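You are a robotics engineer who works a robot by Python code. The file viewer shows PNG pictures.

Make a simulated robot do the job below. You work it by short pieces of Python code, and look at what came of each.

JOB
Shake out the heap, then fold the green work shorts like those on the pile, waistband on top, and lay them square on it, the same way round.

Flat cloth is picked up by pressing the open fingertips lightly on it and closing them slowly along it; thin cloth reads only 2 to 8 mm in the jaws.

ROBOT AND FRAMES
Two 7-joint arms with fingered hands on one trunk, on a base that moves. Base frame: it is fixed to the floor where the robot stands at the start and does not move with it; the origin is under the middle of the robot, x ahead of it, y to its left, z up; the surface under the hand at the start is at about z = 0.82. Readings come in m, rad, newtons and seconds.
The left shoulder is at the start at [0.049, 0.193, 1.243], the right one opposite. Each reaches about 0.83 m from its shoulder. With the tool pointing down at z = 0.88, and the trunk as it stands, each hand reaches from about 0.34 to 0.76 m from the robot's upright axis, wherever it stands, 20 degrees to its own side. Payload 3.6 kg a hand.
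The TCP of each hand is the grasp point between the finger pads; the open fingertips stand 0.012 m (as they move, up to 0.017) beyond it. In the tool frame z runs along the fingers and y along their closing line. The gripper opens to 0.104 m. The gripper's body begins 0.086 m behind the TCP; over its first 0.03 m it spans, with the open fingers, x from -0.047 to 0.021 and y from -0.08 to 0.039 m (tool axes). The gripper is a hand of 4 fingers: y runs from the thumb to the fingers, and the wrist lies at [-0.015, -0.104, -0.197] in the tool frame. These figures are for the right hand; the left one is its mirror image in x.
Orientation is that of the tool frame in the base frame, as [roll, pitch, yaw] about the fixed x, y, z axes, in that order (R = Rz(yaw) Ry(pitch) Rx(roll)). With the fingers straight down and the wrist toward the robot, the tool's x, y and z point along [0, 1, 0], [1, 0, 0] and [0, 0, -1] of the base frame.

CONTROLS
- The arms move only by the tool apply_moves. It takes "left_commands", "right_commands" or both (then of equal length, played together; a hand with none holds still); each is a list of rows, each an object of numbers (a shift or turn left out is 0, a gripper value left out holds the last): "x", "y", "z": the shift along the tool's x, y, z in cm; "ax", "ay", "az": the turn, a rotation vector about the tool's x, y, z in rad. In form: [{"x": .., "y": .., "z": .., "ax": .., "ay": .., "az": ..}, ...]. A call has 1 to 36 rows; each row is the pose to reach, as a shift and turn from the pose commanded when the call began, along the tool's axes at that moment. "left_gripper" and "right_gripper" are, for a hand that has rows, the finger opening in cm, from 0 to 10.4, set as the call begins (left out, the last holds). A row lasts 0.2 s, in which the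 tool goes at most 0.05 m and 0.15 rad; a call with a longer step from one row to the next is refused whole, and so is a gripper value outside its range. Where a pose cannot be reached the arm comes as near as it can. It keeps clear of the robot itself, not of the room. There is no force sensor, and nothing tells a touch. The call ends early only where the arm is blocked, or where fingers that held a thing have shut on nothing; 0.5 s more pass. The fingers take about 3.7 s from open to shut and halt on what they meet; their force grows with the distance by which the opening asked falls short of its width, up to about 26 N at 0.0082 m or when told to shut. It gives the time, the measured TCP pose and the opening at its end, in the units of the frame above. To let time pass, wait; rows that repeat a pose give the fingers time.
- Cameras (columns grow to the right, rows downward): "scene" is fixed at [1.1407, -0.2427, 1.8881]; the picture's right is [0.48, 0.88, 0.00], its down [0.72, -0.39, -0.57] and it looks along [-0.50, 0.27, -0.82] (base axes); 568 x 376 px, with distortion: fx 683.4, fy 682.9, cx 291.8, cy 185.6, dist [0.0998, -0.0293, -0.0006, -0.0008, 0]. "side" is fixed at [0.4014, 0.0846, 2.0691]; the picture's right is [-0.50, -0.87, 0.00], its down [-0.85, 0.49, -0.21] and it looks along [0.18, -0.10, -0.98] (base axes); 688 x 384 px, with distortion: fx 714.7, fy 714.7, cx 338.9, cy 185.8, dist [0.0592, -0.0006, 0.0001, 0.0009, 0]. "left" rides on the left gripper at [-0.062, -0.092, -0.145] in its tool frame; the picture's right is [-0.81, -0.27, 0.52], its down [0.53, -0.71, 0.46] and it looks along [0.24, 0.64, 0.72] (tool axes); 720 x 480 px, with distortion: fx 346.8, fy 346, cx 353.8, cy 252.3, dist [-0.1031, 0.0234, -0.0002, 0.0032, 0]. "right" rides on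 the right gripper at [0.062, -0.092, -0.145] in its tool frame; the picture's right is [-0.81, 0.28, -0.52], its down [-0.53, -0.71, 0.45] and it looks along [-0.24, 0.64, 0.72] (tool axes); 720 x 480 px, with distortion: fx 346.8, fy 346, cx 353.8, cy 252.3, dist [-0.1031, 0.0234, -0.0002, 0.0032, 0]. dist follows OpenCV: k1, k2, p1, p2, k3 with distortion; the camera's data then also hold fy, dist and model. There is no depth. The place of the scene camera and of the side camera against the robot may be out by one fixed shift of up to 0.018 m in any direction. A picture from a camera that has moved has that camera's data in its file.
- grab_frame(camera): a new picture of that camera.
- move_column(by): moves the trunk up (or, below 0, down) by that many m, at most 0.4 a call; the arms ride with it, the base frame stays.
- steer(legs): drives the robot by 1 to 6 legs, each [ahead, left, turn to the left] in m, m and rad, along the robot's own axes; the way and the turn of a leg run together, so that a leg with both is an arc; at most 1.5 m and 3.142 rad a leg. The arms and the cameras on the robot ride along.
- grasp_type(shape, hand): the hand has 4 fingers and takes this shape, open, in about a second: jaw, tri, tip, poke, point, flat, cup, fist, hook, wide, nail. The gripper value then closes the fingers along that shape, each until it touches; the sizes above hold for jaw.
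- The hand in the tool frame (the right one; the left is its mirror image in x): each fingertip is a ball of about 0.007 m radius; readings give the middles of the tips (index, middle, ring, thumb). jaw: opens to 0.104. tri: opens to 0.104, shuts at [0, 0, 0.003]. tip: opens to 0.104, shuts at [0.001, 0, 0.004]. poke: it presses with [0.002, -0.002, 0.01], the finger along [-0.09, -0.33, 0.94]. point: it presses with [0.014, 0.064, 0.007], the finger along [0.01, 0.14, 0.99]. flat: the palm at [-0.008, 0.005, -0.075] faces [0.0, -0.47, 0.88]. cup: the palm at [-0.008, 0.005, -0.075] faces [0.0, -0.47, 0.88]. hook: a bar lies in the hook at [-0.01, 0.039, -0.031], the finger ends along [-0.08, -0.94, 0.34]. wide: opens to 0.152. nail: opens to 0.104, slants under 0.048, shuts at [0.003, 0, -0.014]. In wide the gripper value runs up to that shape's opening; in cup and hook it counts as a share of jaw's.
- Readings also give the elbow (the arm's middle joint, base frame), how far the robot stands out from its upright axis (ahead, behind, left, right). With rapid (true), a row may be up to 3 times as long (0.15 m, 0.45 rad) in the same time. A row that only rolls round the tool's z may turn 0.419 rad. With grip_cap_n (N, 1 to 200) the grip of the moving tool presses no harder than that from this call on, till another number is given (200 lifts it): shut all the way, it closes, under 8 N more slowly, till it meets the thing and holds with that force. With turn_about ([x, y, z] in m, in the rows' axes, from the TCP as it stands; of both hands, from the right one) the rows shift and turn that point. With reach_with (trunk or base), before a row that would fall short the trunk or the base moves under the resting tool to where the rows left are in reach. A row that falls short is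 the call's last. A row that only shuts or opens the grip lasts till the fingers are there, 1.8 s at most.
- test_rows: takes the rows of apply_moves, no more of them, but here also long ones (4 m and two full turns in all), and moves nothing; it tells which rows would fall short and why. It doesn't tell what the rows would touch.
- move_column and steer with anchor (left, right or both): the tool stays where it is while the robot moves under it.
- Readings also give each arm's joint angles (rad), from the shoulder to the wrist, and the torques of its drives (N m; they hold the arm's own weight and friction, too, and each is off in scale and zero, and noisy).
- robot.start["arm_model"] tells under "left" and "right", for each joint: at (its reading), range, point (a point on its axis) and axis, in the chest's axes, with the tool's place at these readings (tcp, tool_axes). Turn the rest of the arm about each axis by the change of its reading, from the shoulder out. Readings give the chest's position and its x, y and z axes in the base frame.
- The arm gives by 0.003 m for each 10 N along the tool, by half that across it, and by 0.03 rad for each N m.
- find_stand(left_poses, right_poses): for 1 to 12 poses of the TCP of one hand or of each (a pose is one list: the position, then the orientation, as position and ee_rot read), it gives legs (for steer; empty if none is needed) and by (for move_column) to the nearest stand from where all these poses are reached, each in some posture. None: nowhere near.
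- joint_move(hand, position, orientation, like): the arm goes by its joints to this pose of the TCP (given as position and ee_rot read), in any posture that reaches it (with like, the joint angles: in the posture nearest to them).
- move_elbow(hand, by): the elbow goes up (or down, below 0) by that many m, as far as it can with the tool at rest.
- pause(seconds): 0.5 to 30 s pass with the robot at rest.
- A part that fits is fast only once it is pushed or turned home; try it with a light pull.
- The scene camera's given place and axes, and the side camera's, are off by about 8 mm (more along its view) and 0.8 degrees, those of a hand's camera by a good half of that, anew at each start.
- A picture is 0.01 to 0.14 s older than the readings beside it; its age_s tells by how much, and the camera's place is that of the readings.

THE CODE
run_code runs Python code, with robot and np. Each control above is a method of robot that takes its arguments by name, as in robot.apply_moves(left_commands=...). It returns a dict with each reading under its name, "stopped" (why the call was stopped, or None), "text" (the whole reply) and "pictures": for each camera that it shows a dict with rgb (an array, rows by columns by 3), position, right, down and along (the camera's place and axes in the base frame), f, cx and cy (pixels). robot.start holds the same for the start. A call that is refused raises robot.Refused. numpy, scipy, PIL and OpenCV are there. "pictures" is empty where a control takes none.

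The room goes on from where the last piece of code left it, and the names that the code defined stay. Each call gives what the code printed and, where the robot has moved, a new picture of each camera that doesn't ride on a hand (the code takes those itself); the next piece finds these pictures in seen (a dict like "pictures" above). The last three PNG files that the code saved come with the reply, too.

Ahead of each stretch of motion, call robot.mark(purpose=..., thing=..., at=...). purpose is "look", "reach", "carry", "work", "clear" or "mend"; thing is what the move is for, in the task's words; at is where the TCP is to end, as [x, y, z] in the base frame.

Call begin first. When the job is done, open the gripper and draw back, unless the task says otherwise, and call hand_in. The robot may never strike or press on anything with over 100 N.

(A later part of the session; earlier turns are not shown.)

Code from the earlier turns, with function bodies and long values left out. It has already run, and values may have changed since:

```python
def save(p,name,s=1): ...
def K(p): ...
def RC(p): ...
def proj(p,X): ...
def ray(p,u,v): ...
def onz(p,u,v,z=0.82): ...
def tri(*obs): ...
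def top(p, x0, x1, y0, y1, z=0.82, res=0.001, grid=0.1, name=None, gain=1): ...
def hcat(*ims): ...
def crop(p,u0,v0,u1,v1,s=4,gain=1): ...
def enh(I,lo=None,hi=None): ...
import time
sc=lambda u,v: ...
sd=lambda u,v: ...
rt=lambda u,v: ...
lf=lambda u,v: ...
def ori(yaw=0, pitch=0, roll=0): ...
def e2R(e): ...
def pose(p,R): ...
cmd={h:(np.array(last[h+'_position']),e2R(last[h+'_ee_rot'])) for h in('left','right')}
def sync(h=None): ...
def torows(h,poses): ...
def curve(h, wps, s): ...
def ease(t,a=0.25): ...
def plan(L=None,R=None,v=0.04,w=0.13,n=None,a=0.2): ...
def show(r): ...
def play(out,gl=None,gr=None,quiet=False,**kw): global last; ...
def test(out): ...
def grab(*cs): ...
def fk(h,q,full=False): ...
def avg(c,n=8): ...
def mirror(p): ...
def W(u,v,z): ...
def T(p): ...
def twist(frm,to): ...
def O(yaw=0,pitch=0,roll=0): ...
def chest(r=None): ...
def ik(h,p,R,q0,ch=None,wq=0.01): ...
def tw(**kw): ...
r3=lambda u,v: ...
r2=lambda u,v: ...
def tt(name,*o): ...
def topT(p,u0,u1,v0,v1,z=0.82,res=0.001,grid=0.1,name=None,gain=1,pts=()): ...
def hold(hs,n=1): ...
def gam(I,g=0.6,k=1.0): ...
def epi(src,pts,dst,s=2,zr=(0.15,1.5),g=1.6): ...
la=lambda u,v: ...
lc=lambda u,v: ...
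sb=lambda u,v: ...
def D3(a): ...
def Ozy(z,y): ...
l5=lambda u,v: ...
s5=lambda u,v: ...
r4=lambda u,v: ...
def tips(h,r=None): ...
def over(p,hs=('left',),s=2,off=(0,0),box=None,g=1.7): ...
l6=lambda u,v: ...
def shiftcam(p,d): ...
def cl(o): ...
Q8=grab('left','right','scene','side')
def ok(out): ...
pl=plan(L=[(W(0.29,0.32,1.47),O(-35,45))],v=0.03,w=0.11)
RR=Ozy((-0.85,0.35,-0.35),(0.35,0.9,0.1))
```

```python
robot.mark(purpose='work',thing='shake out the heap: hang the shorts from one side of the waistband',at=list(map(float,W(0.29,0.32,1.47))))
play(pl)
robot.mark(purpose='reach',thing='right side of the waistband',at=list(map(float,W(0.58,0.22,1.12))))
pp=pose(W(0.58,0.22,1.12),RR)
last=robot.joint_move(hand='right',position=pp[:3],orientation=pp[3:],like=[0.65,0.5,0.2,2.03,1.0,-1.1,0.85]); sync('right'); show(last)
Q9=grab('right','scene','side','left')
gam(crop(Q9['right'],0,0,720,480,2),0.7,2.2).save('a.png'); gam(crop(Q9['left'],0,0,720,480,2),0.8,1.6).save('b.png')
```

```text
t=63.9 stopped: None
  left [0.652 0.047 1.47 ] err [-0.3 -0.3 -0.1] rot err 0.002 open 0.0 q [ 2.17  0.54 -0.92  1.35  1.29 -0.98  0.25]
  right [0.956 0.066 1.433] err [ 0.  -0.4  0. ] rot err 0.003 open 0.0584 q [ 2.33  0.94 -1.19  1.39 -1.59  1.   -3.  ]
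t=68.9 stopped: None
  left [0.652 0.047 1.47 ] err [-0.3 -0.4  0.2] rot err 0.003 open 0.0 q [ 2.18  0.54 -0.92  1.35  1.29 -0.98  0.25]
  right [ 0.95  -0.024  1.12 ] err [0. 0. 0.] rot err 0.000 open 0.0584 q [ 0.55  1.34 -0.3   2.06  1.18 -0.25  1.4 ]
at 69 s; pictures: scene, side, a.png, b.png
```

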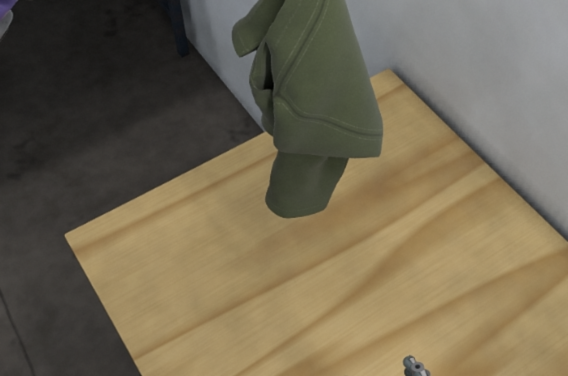

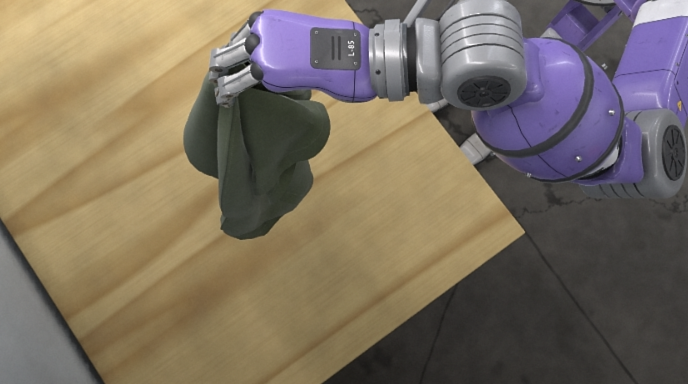

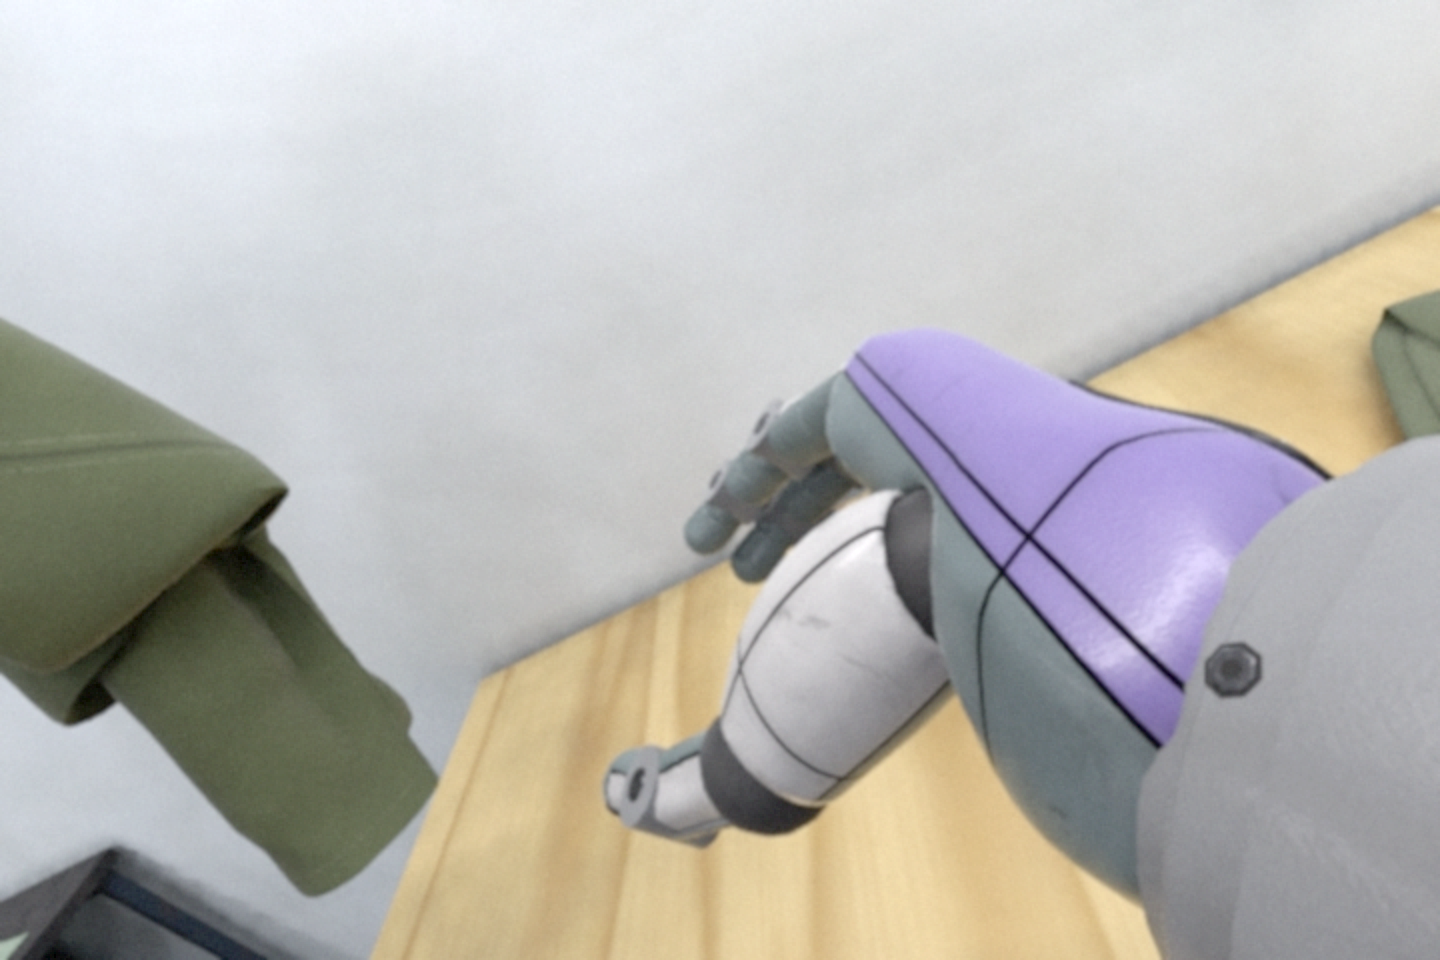

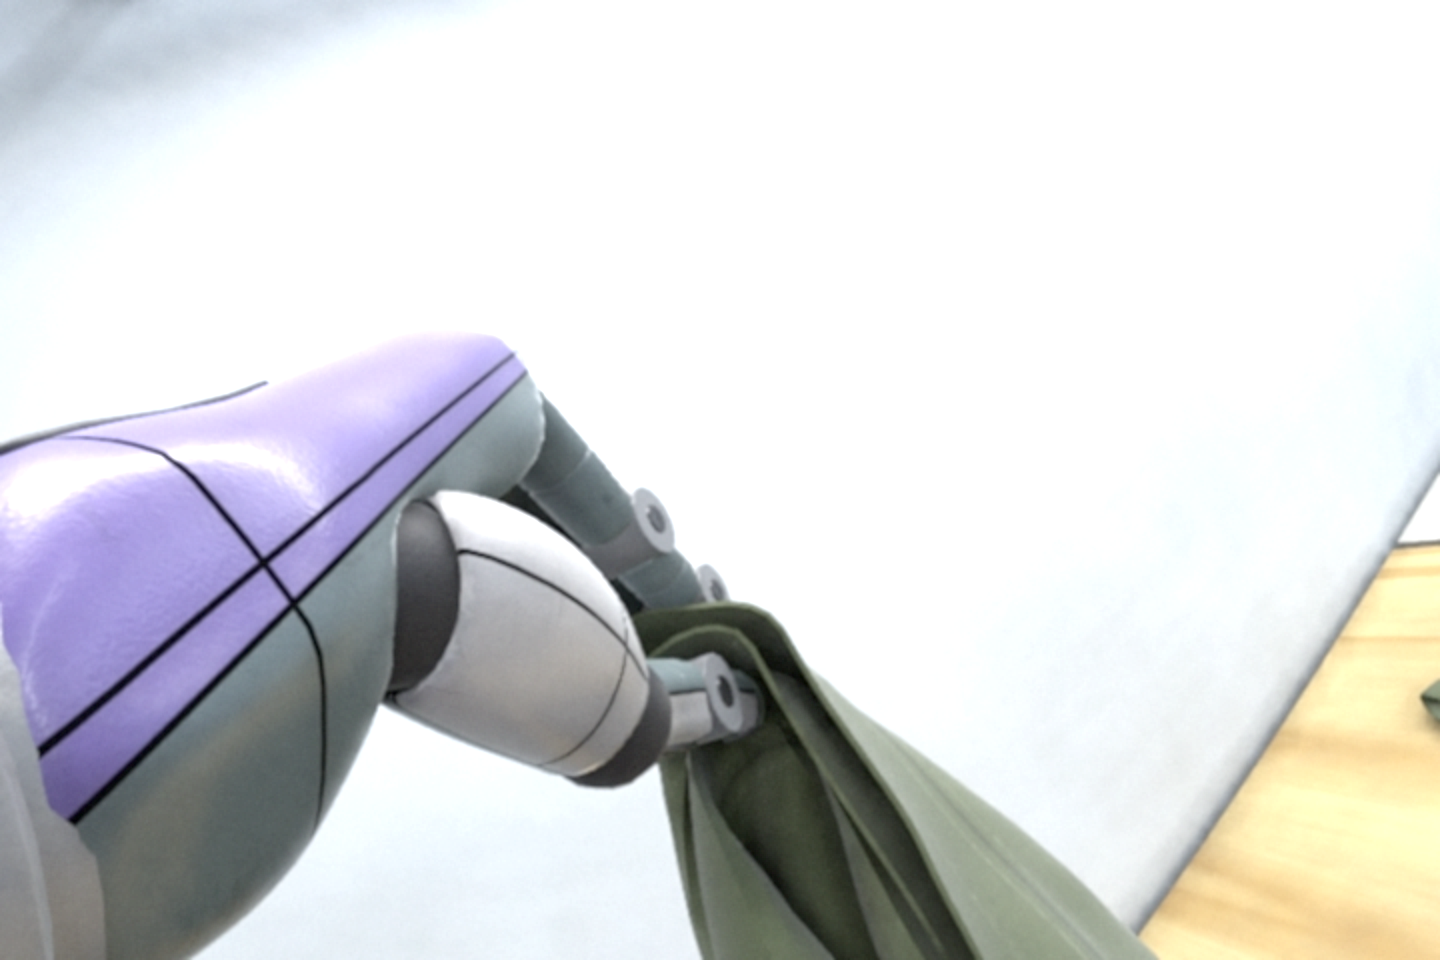

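```python
Q9=grab('right','scene','side','left')
gam(crop(Q9['scene'],220,0,400,230,6),0.8,1.8).save('a.png')
gam(crop(Q9['right'],0,140,240,460,4),0.7,2.2).save('b.png')
gam(crop(Q9['side'],170,40,345,250,5),0.7,1.8).save('c.png')
```

```text
at 69 s; pictures: a.png, b.png, c.png
```

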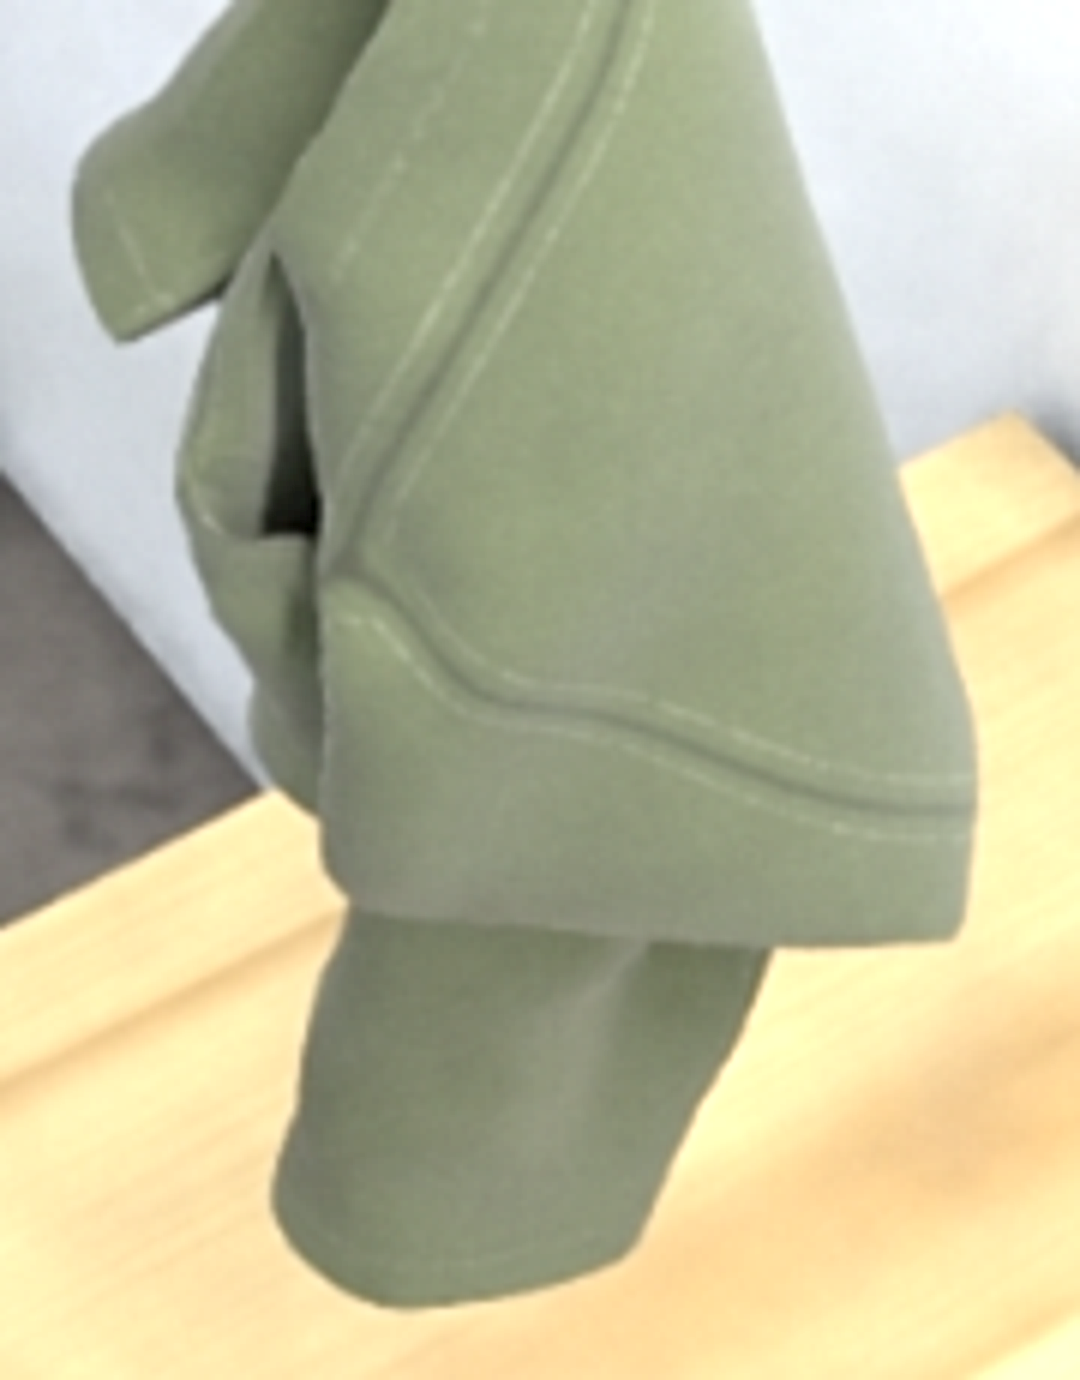

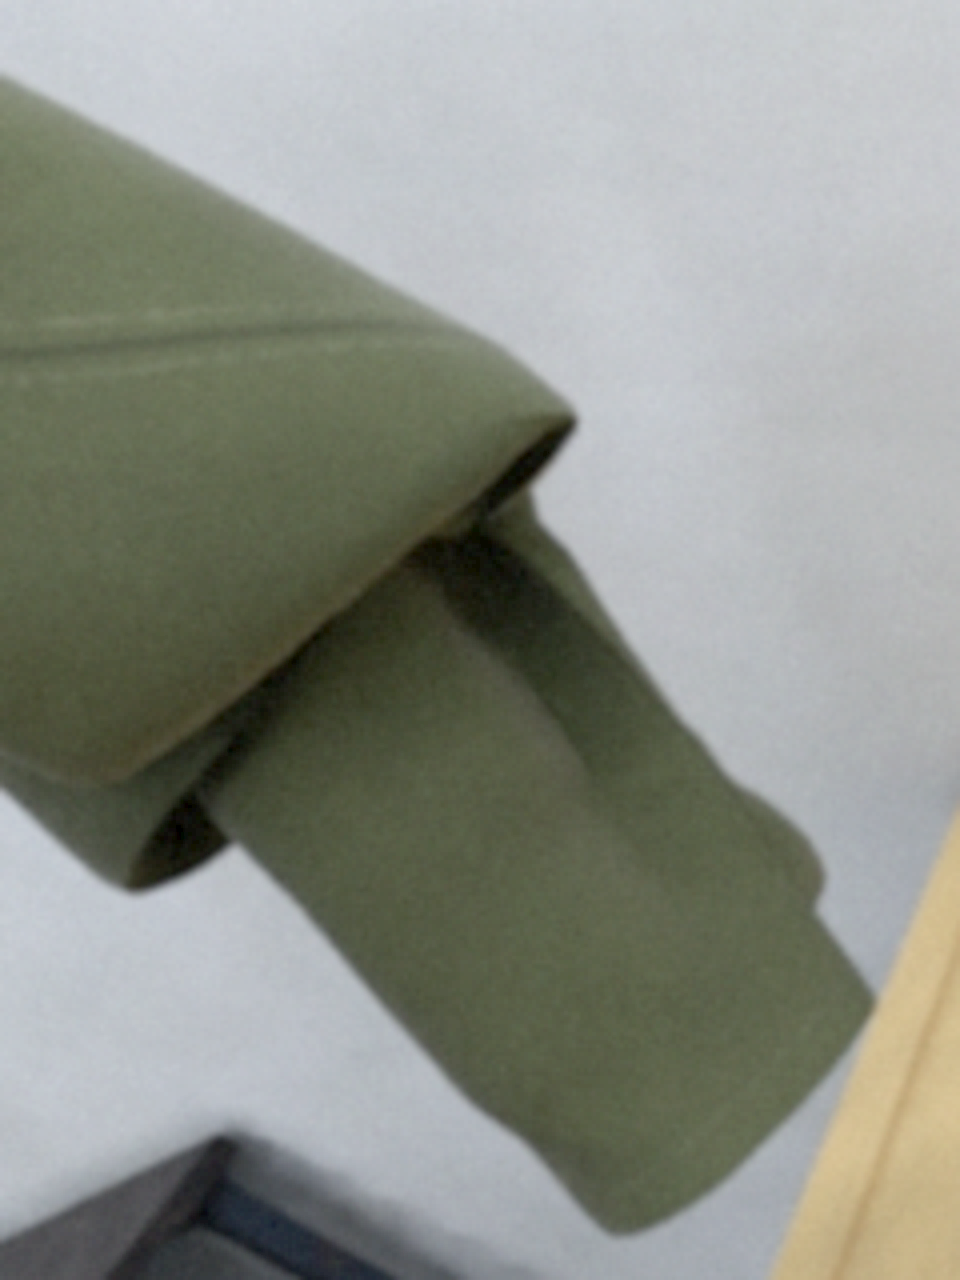

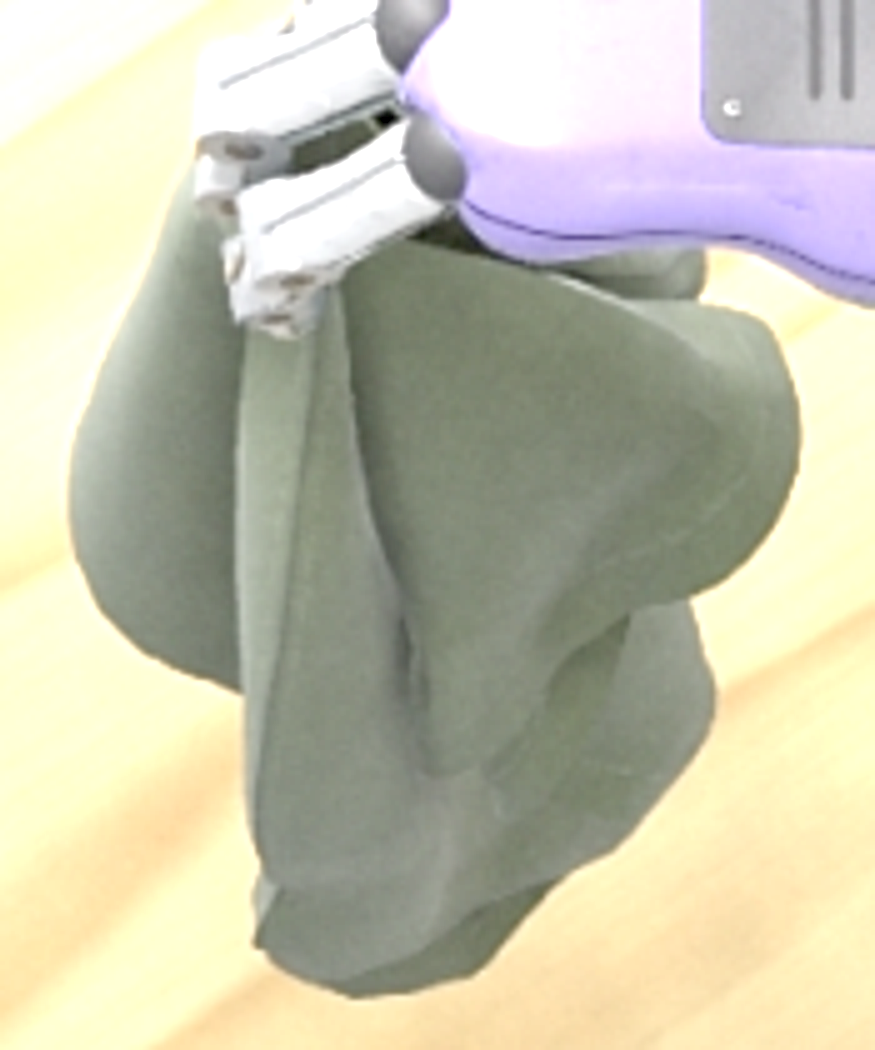

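```python
s9=lambda u,v:(Q9['scene'],220+u/6-0.42,v/6-0.42)
r9=lambda u,v:(Q9['right'],u/4-0.375,140+v/4-0.375)
d9=lambda u,v:(Q9['side'],170+u/5-0.4,40+v/5-0.4)
tt('far fold corner',s9(958,938),r9(575,420))
tt('near fold corner',s9(345,900),r9(90,785))
tt('loop low',s9(300,815),r9(130,888))
tt('leg bottom',s9(400,1308),r9(620,1232))
tt('leg corner',s9(632,1255),r9(875,1000))
pts=[s9(*p)[1:] for p in[(120,342),(180,480),(260,537),(350,570),(300,815),(272,255)]]
epi(Q9['scene'],pts,Q9['side'],s=4,zr=(0.6,1.05)).crop((600,0,1600,1000)).save('a.png')
for p in pts:
    d=ray(Q9['scene'],*p); print([T(Q9['scene']['position']+t*d) for t in(0.75,0.8,0.85,0.9)])
```

```text
far fold corner [0.376 0.364 1.201] [3.2 3.2]
near fold corner [0.304 0.261 1.21 ] [0.9 0.9]
loop low [0.262 0.272 1.187] [4.2 4.2]
leg bottom [0.31  0.255 1.058] [12.5 12.5]
leg corner [0.312 0.337 1.018] [1.4 1.4]
[array([0.276, 0.235, 1.362]), array([0.245, 0.252, 1.327]), array([0.213, 0.268, 1.292]), array([0.182, 0.285, 1.257])]
[array([0.296, 0.234, 1.345]), array([0.266, 0.251, 1.308]), array([0.236, 0.268, 1.272]), array([0.206, 0.284, 1.236])]
[array([0.31 , 0.242, 1.337]), array([0.28 , 0.259, 1.301]), array([0.251, 0.277, 1.264]), array([0.222, 0.294, 1.227])]
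[array([0.322, 0.253, 1.333]), array([0.294, 0.271, 1.296]), array([0.265, 0.289, 1.259]), array([0.237, 0.307, 1.222])]
[array([0.345, 0.227, 1.304]), array([0.318, 0.243, 1.266]), array([0.291, 0.259, 1.227]), array([0.264, 0.275, 1.188])]
[array([0.282, 0.264, 1.372]), array([0.251, 0.283, 1.338]), array([0.22 , 0.301, 1.303]), array([0.188, 0.32 , 1.269])]
at 69 s; pictures: a.png
```

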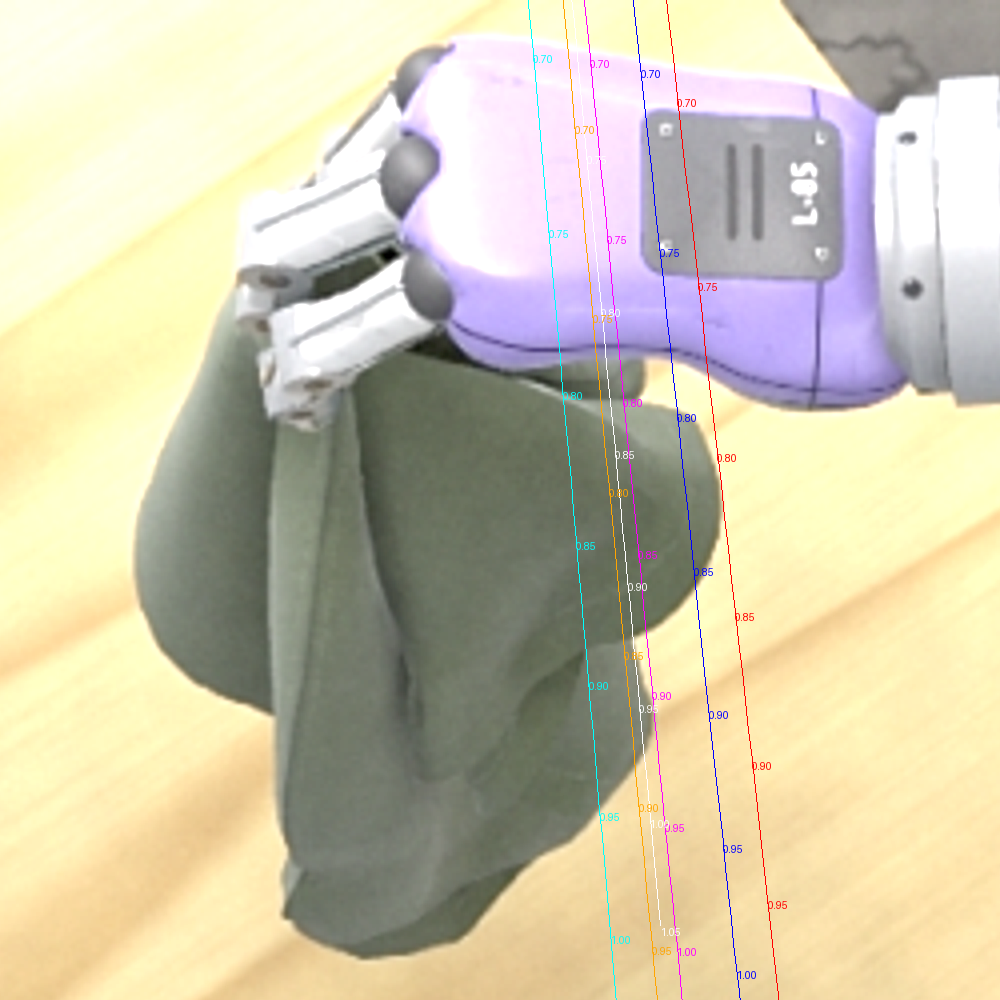

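```python
RR=Ozy((-0.62,0.78,-0.1),(0.78,0.62,0.0))
pl=plan(L=[(W(0.29,0.41,1.47),O(-15,45))],R=[(W(0.41,0.24,1.24),RR)],v=0.03,w=0.11)
if ok(pl):
    play(pl); time.sleep(2.5)
    Q10=grab('right','scene','side','left')
    gam(crop(Q10['right'],0,0,720,480,2),0.7,2.2).save('a.png'); gam(crop(Q10['scene'],250,0,470,230,5),0.8,1.8).save('b.png')
```

```text
t=71.3 stopped: None
  left [0.643 0.137 1.47 ] err [-0.7 -0.4  0.2] rot err 0.003 open 0.0 q [ 2.27  0.32 -1.08  1.02  0.91 -0.94  0.49]
  right [ 0.779 -0.022  1.24 ] err [ 0.2 -0.8  0.4] rot err 0.007 open 0.0584 q [ 1.    0.25 -0.52  2.34 -0.22 -1.47  2.06]
at 74 s; pictures: scene, side, a.png, b.png
```

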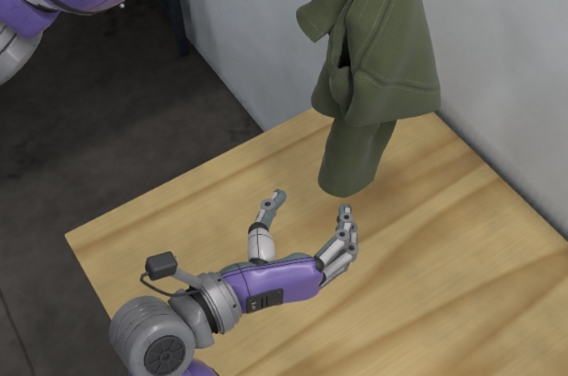

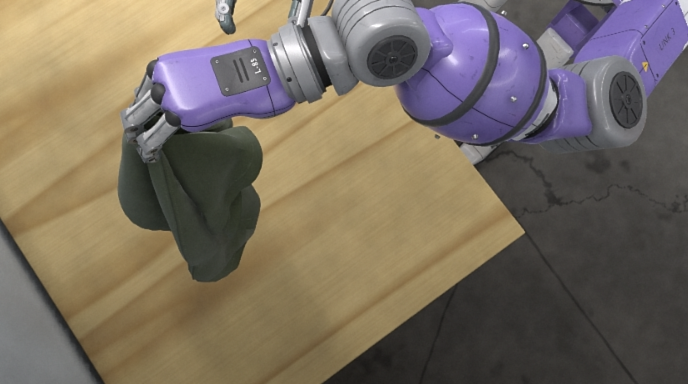

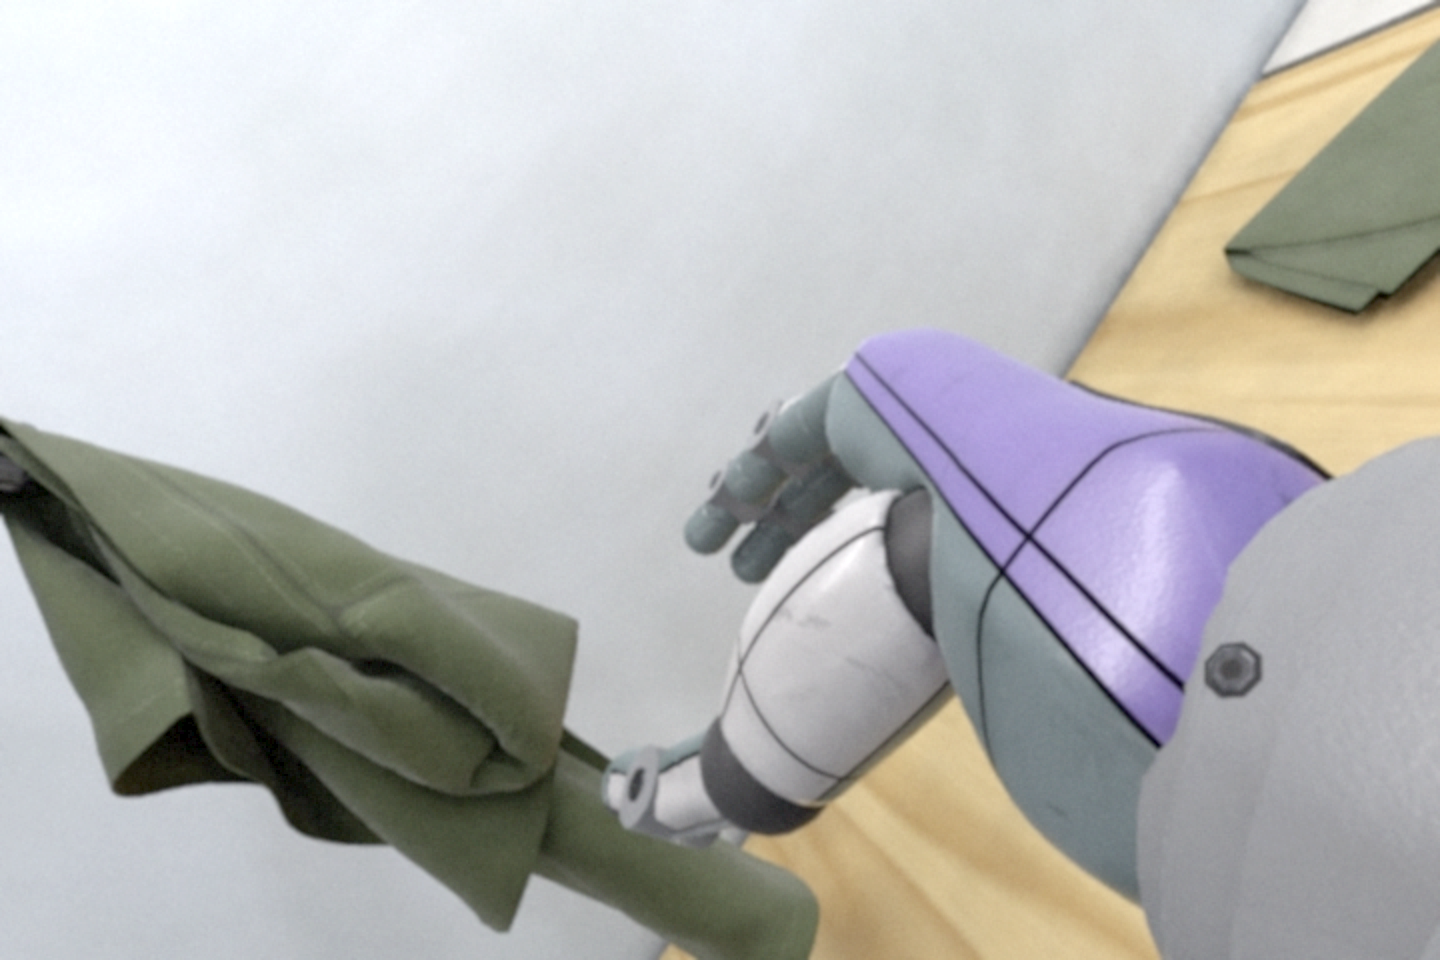

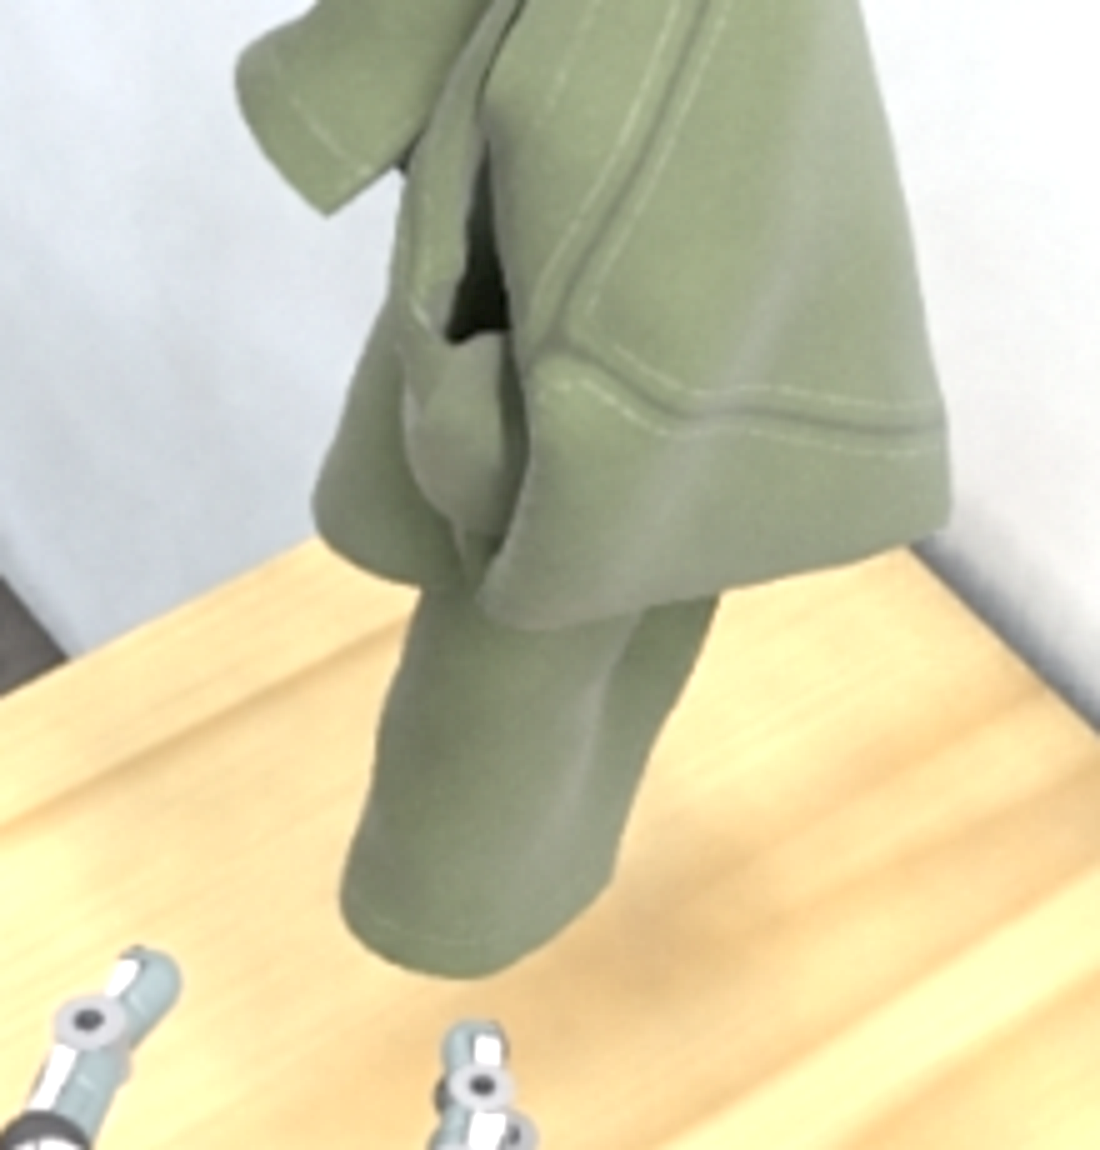

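```python
Q10=grab('right','scene','side')
gam(crop(Q10['right'],0,200,320,480,5),0.8,3.0).save('a.png')
gam(crop(Q10['right'],385+210,0,720,175,7),0.9,1.7).save('b.png')
```

```text
at 78 s; pictures: a.png, b.png
```

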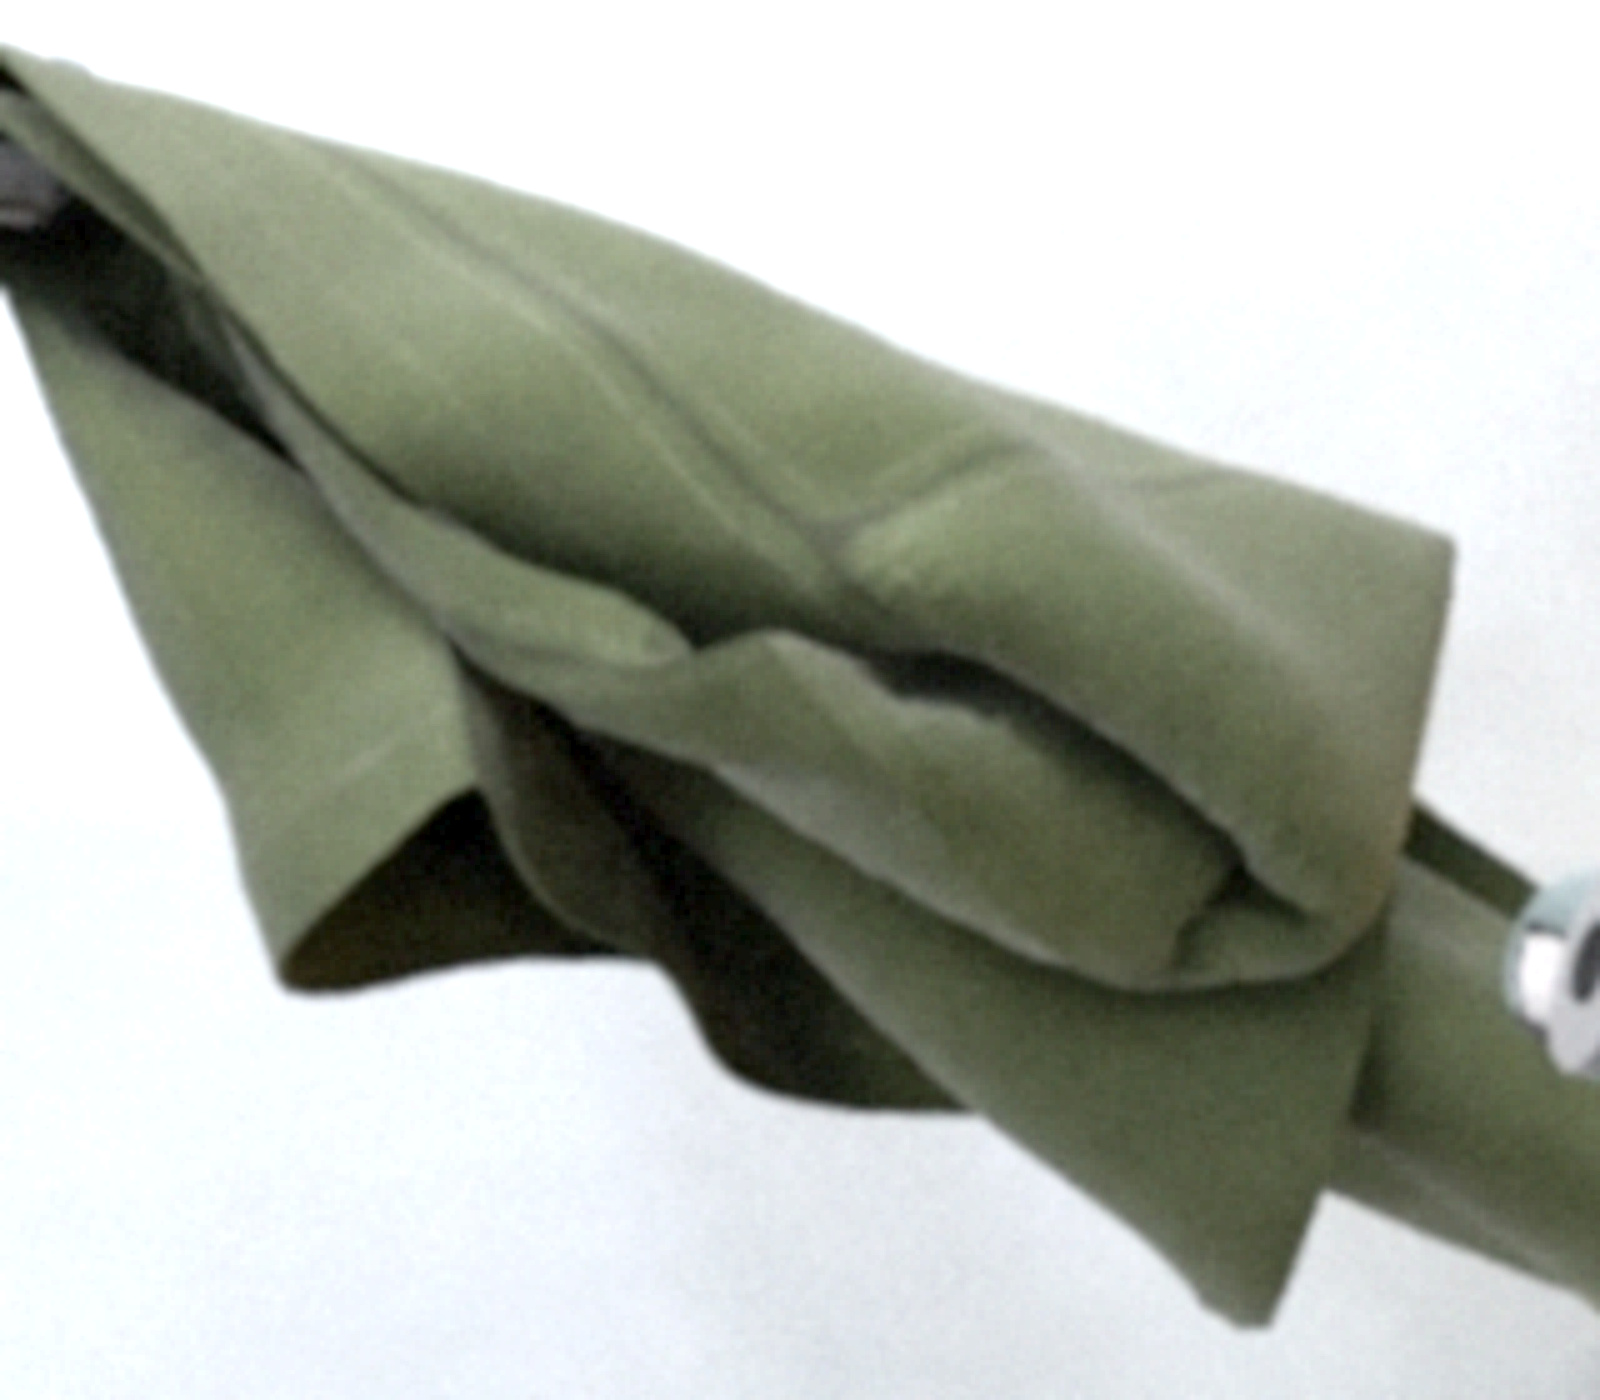

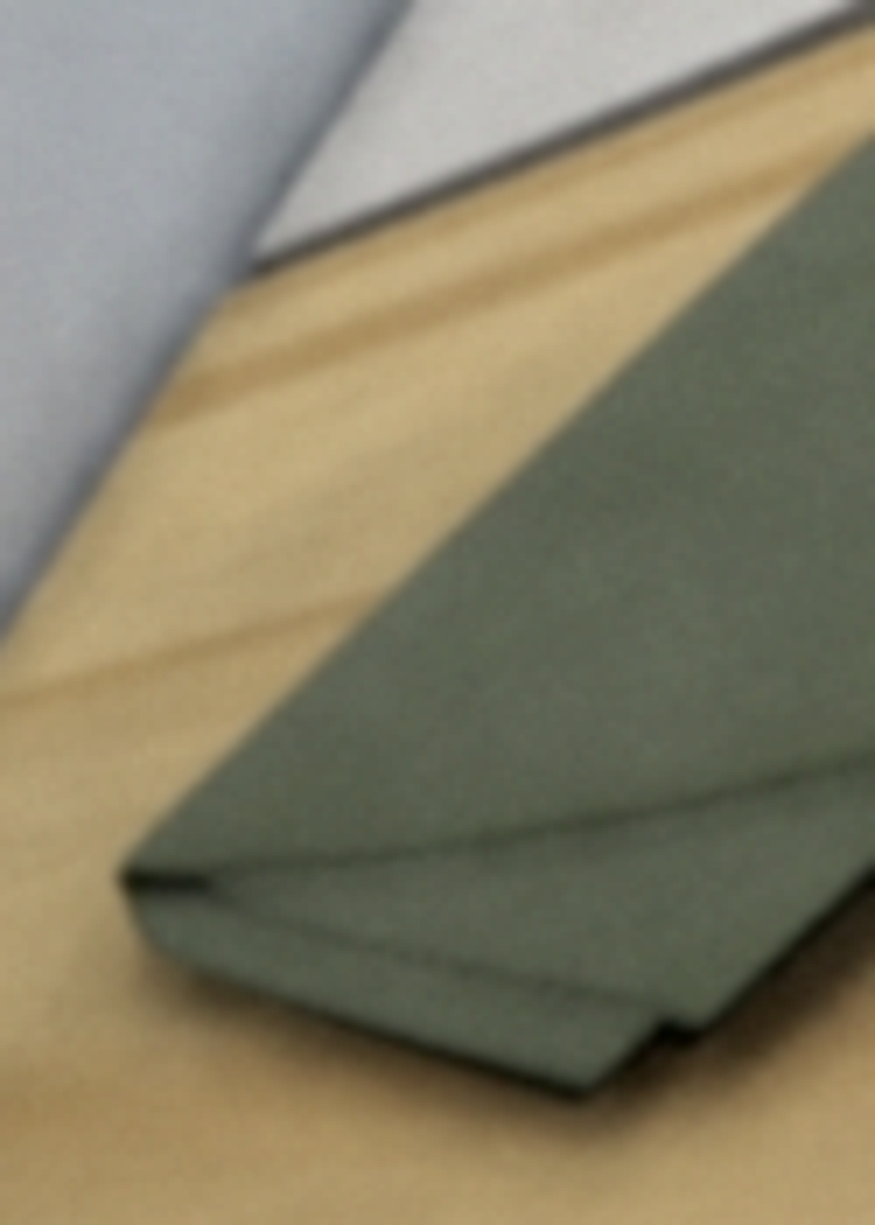

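```python
Q11=grab('left','right','scene','side')
gam(crop(Q11['left'],290,270,520,480,6),0.7,2.5).save('a.png')
hcat(gam(crop(Q11['scene'],280,0,400,90,7),0.8,1.8),gam(crop(Q11['side'],130,100,280,240,5),0.7,1.8)).save('b.png')
gam(crop(Q11['right'],0,200,200,440,5),0.7,3.0).save('c.png')
print(last['left_fingertips'],last['left_opening'])
```

```text
[[-0.0069, 0.0033, 0.0053], [0.0091, 0.001, 0.0043], [0.0273, 0.0, 0.0002], [-0.0019, -0.0126, 0.0043]] 0.0
at 80 s; pictures: a.png, b.png, c.png
```

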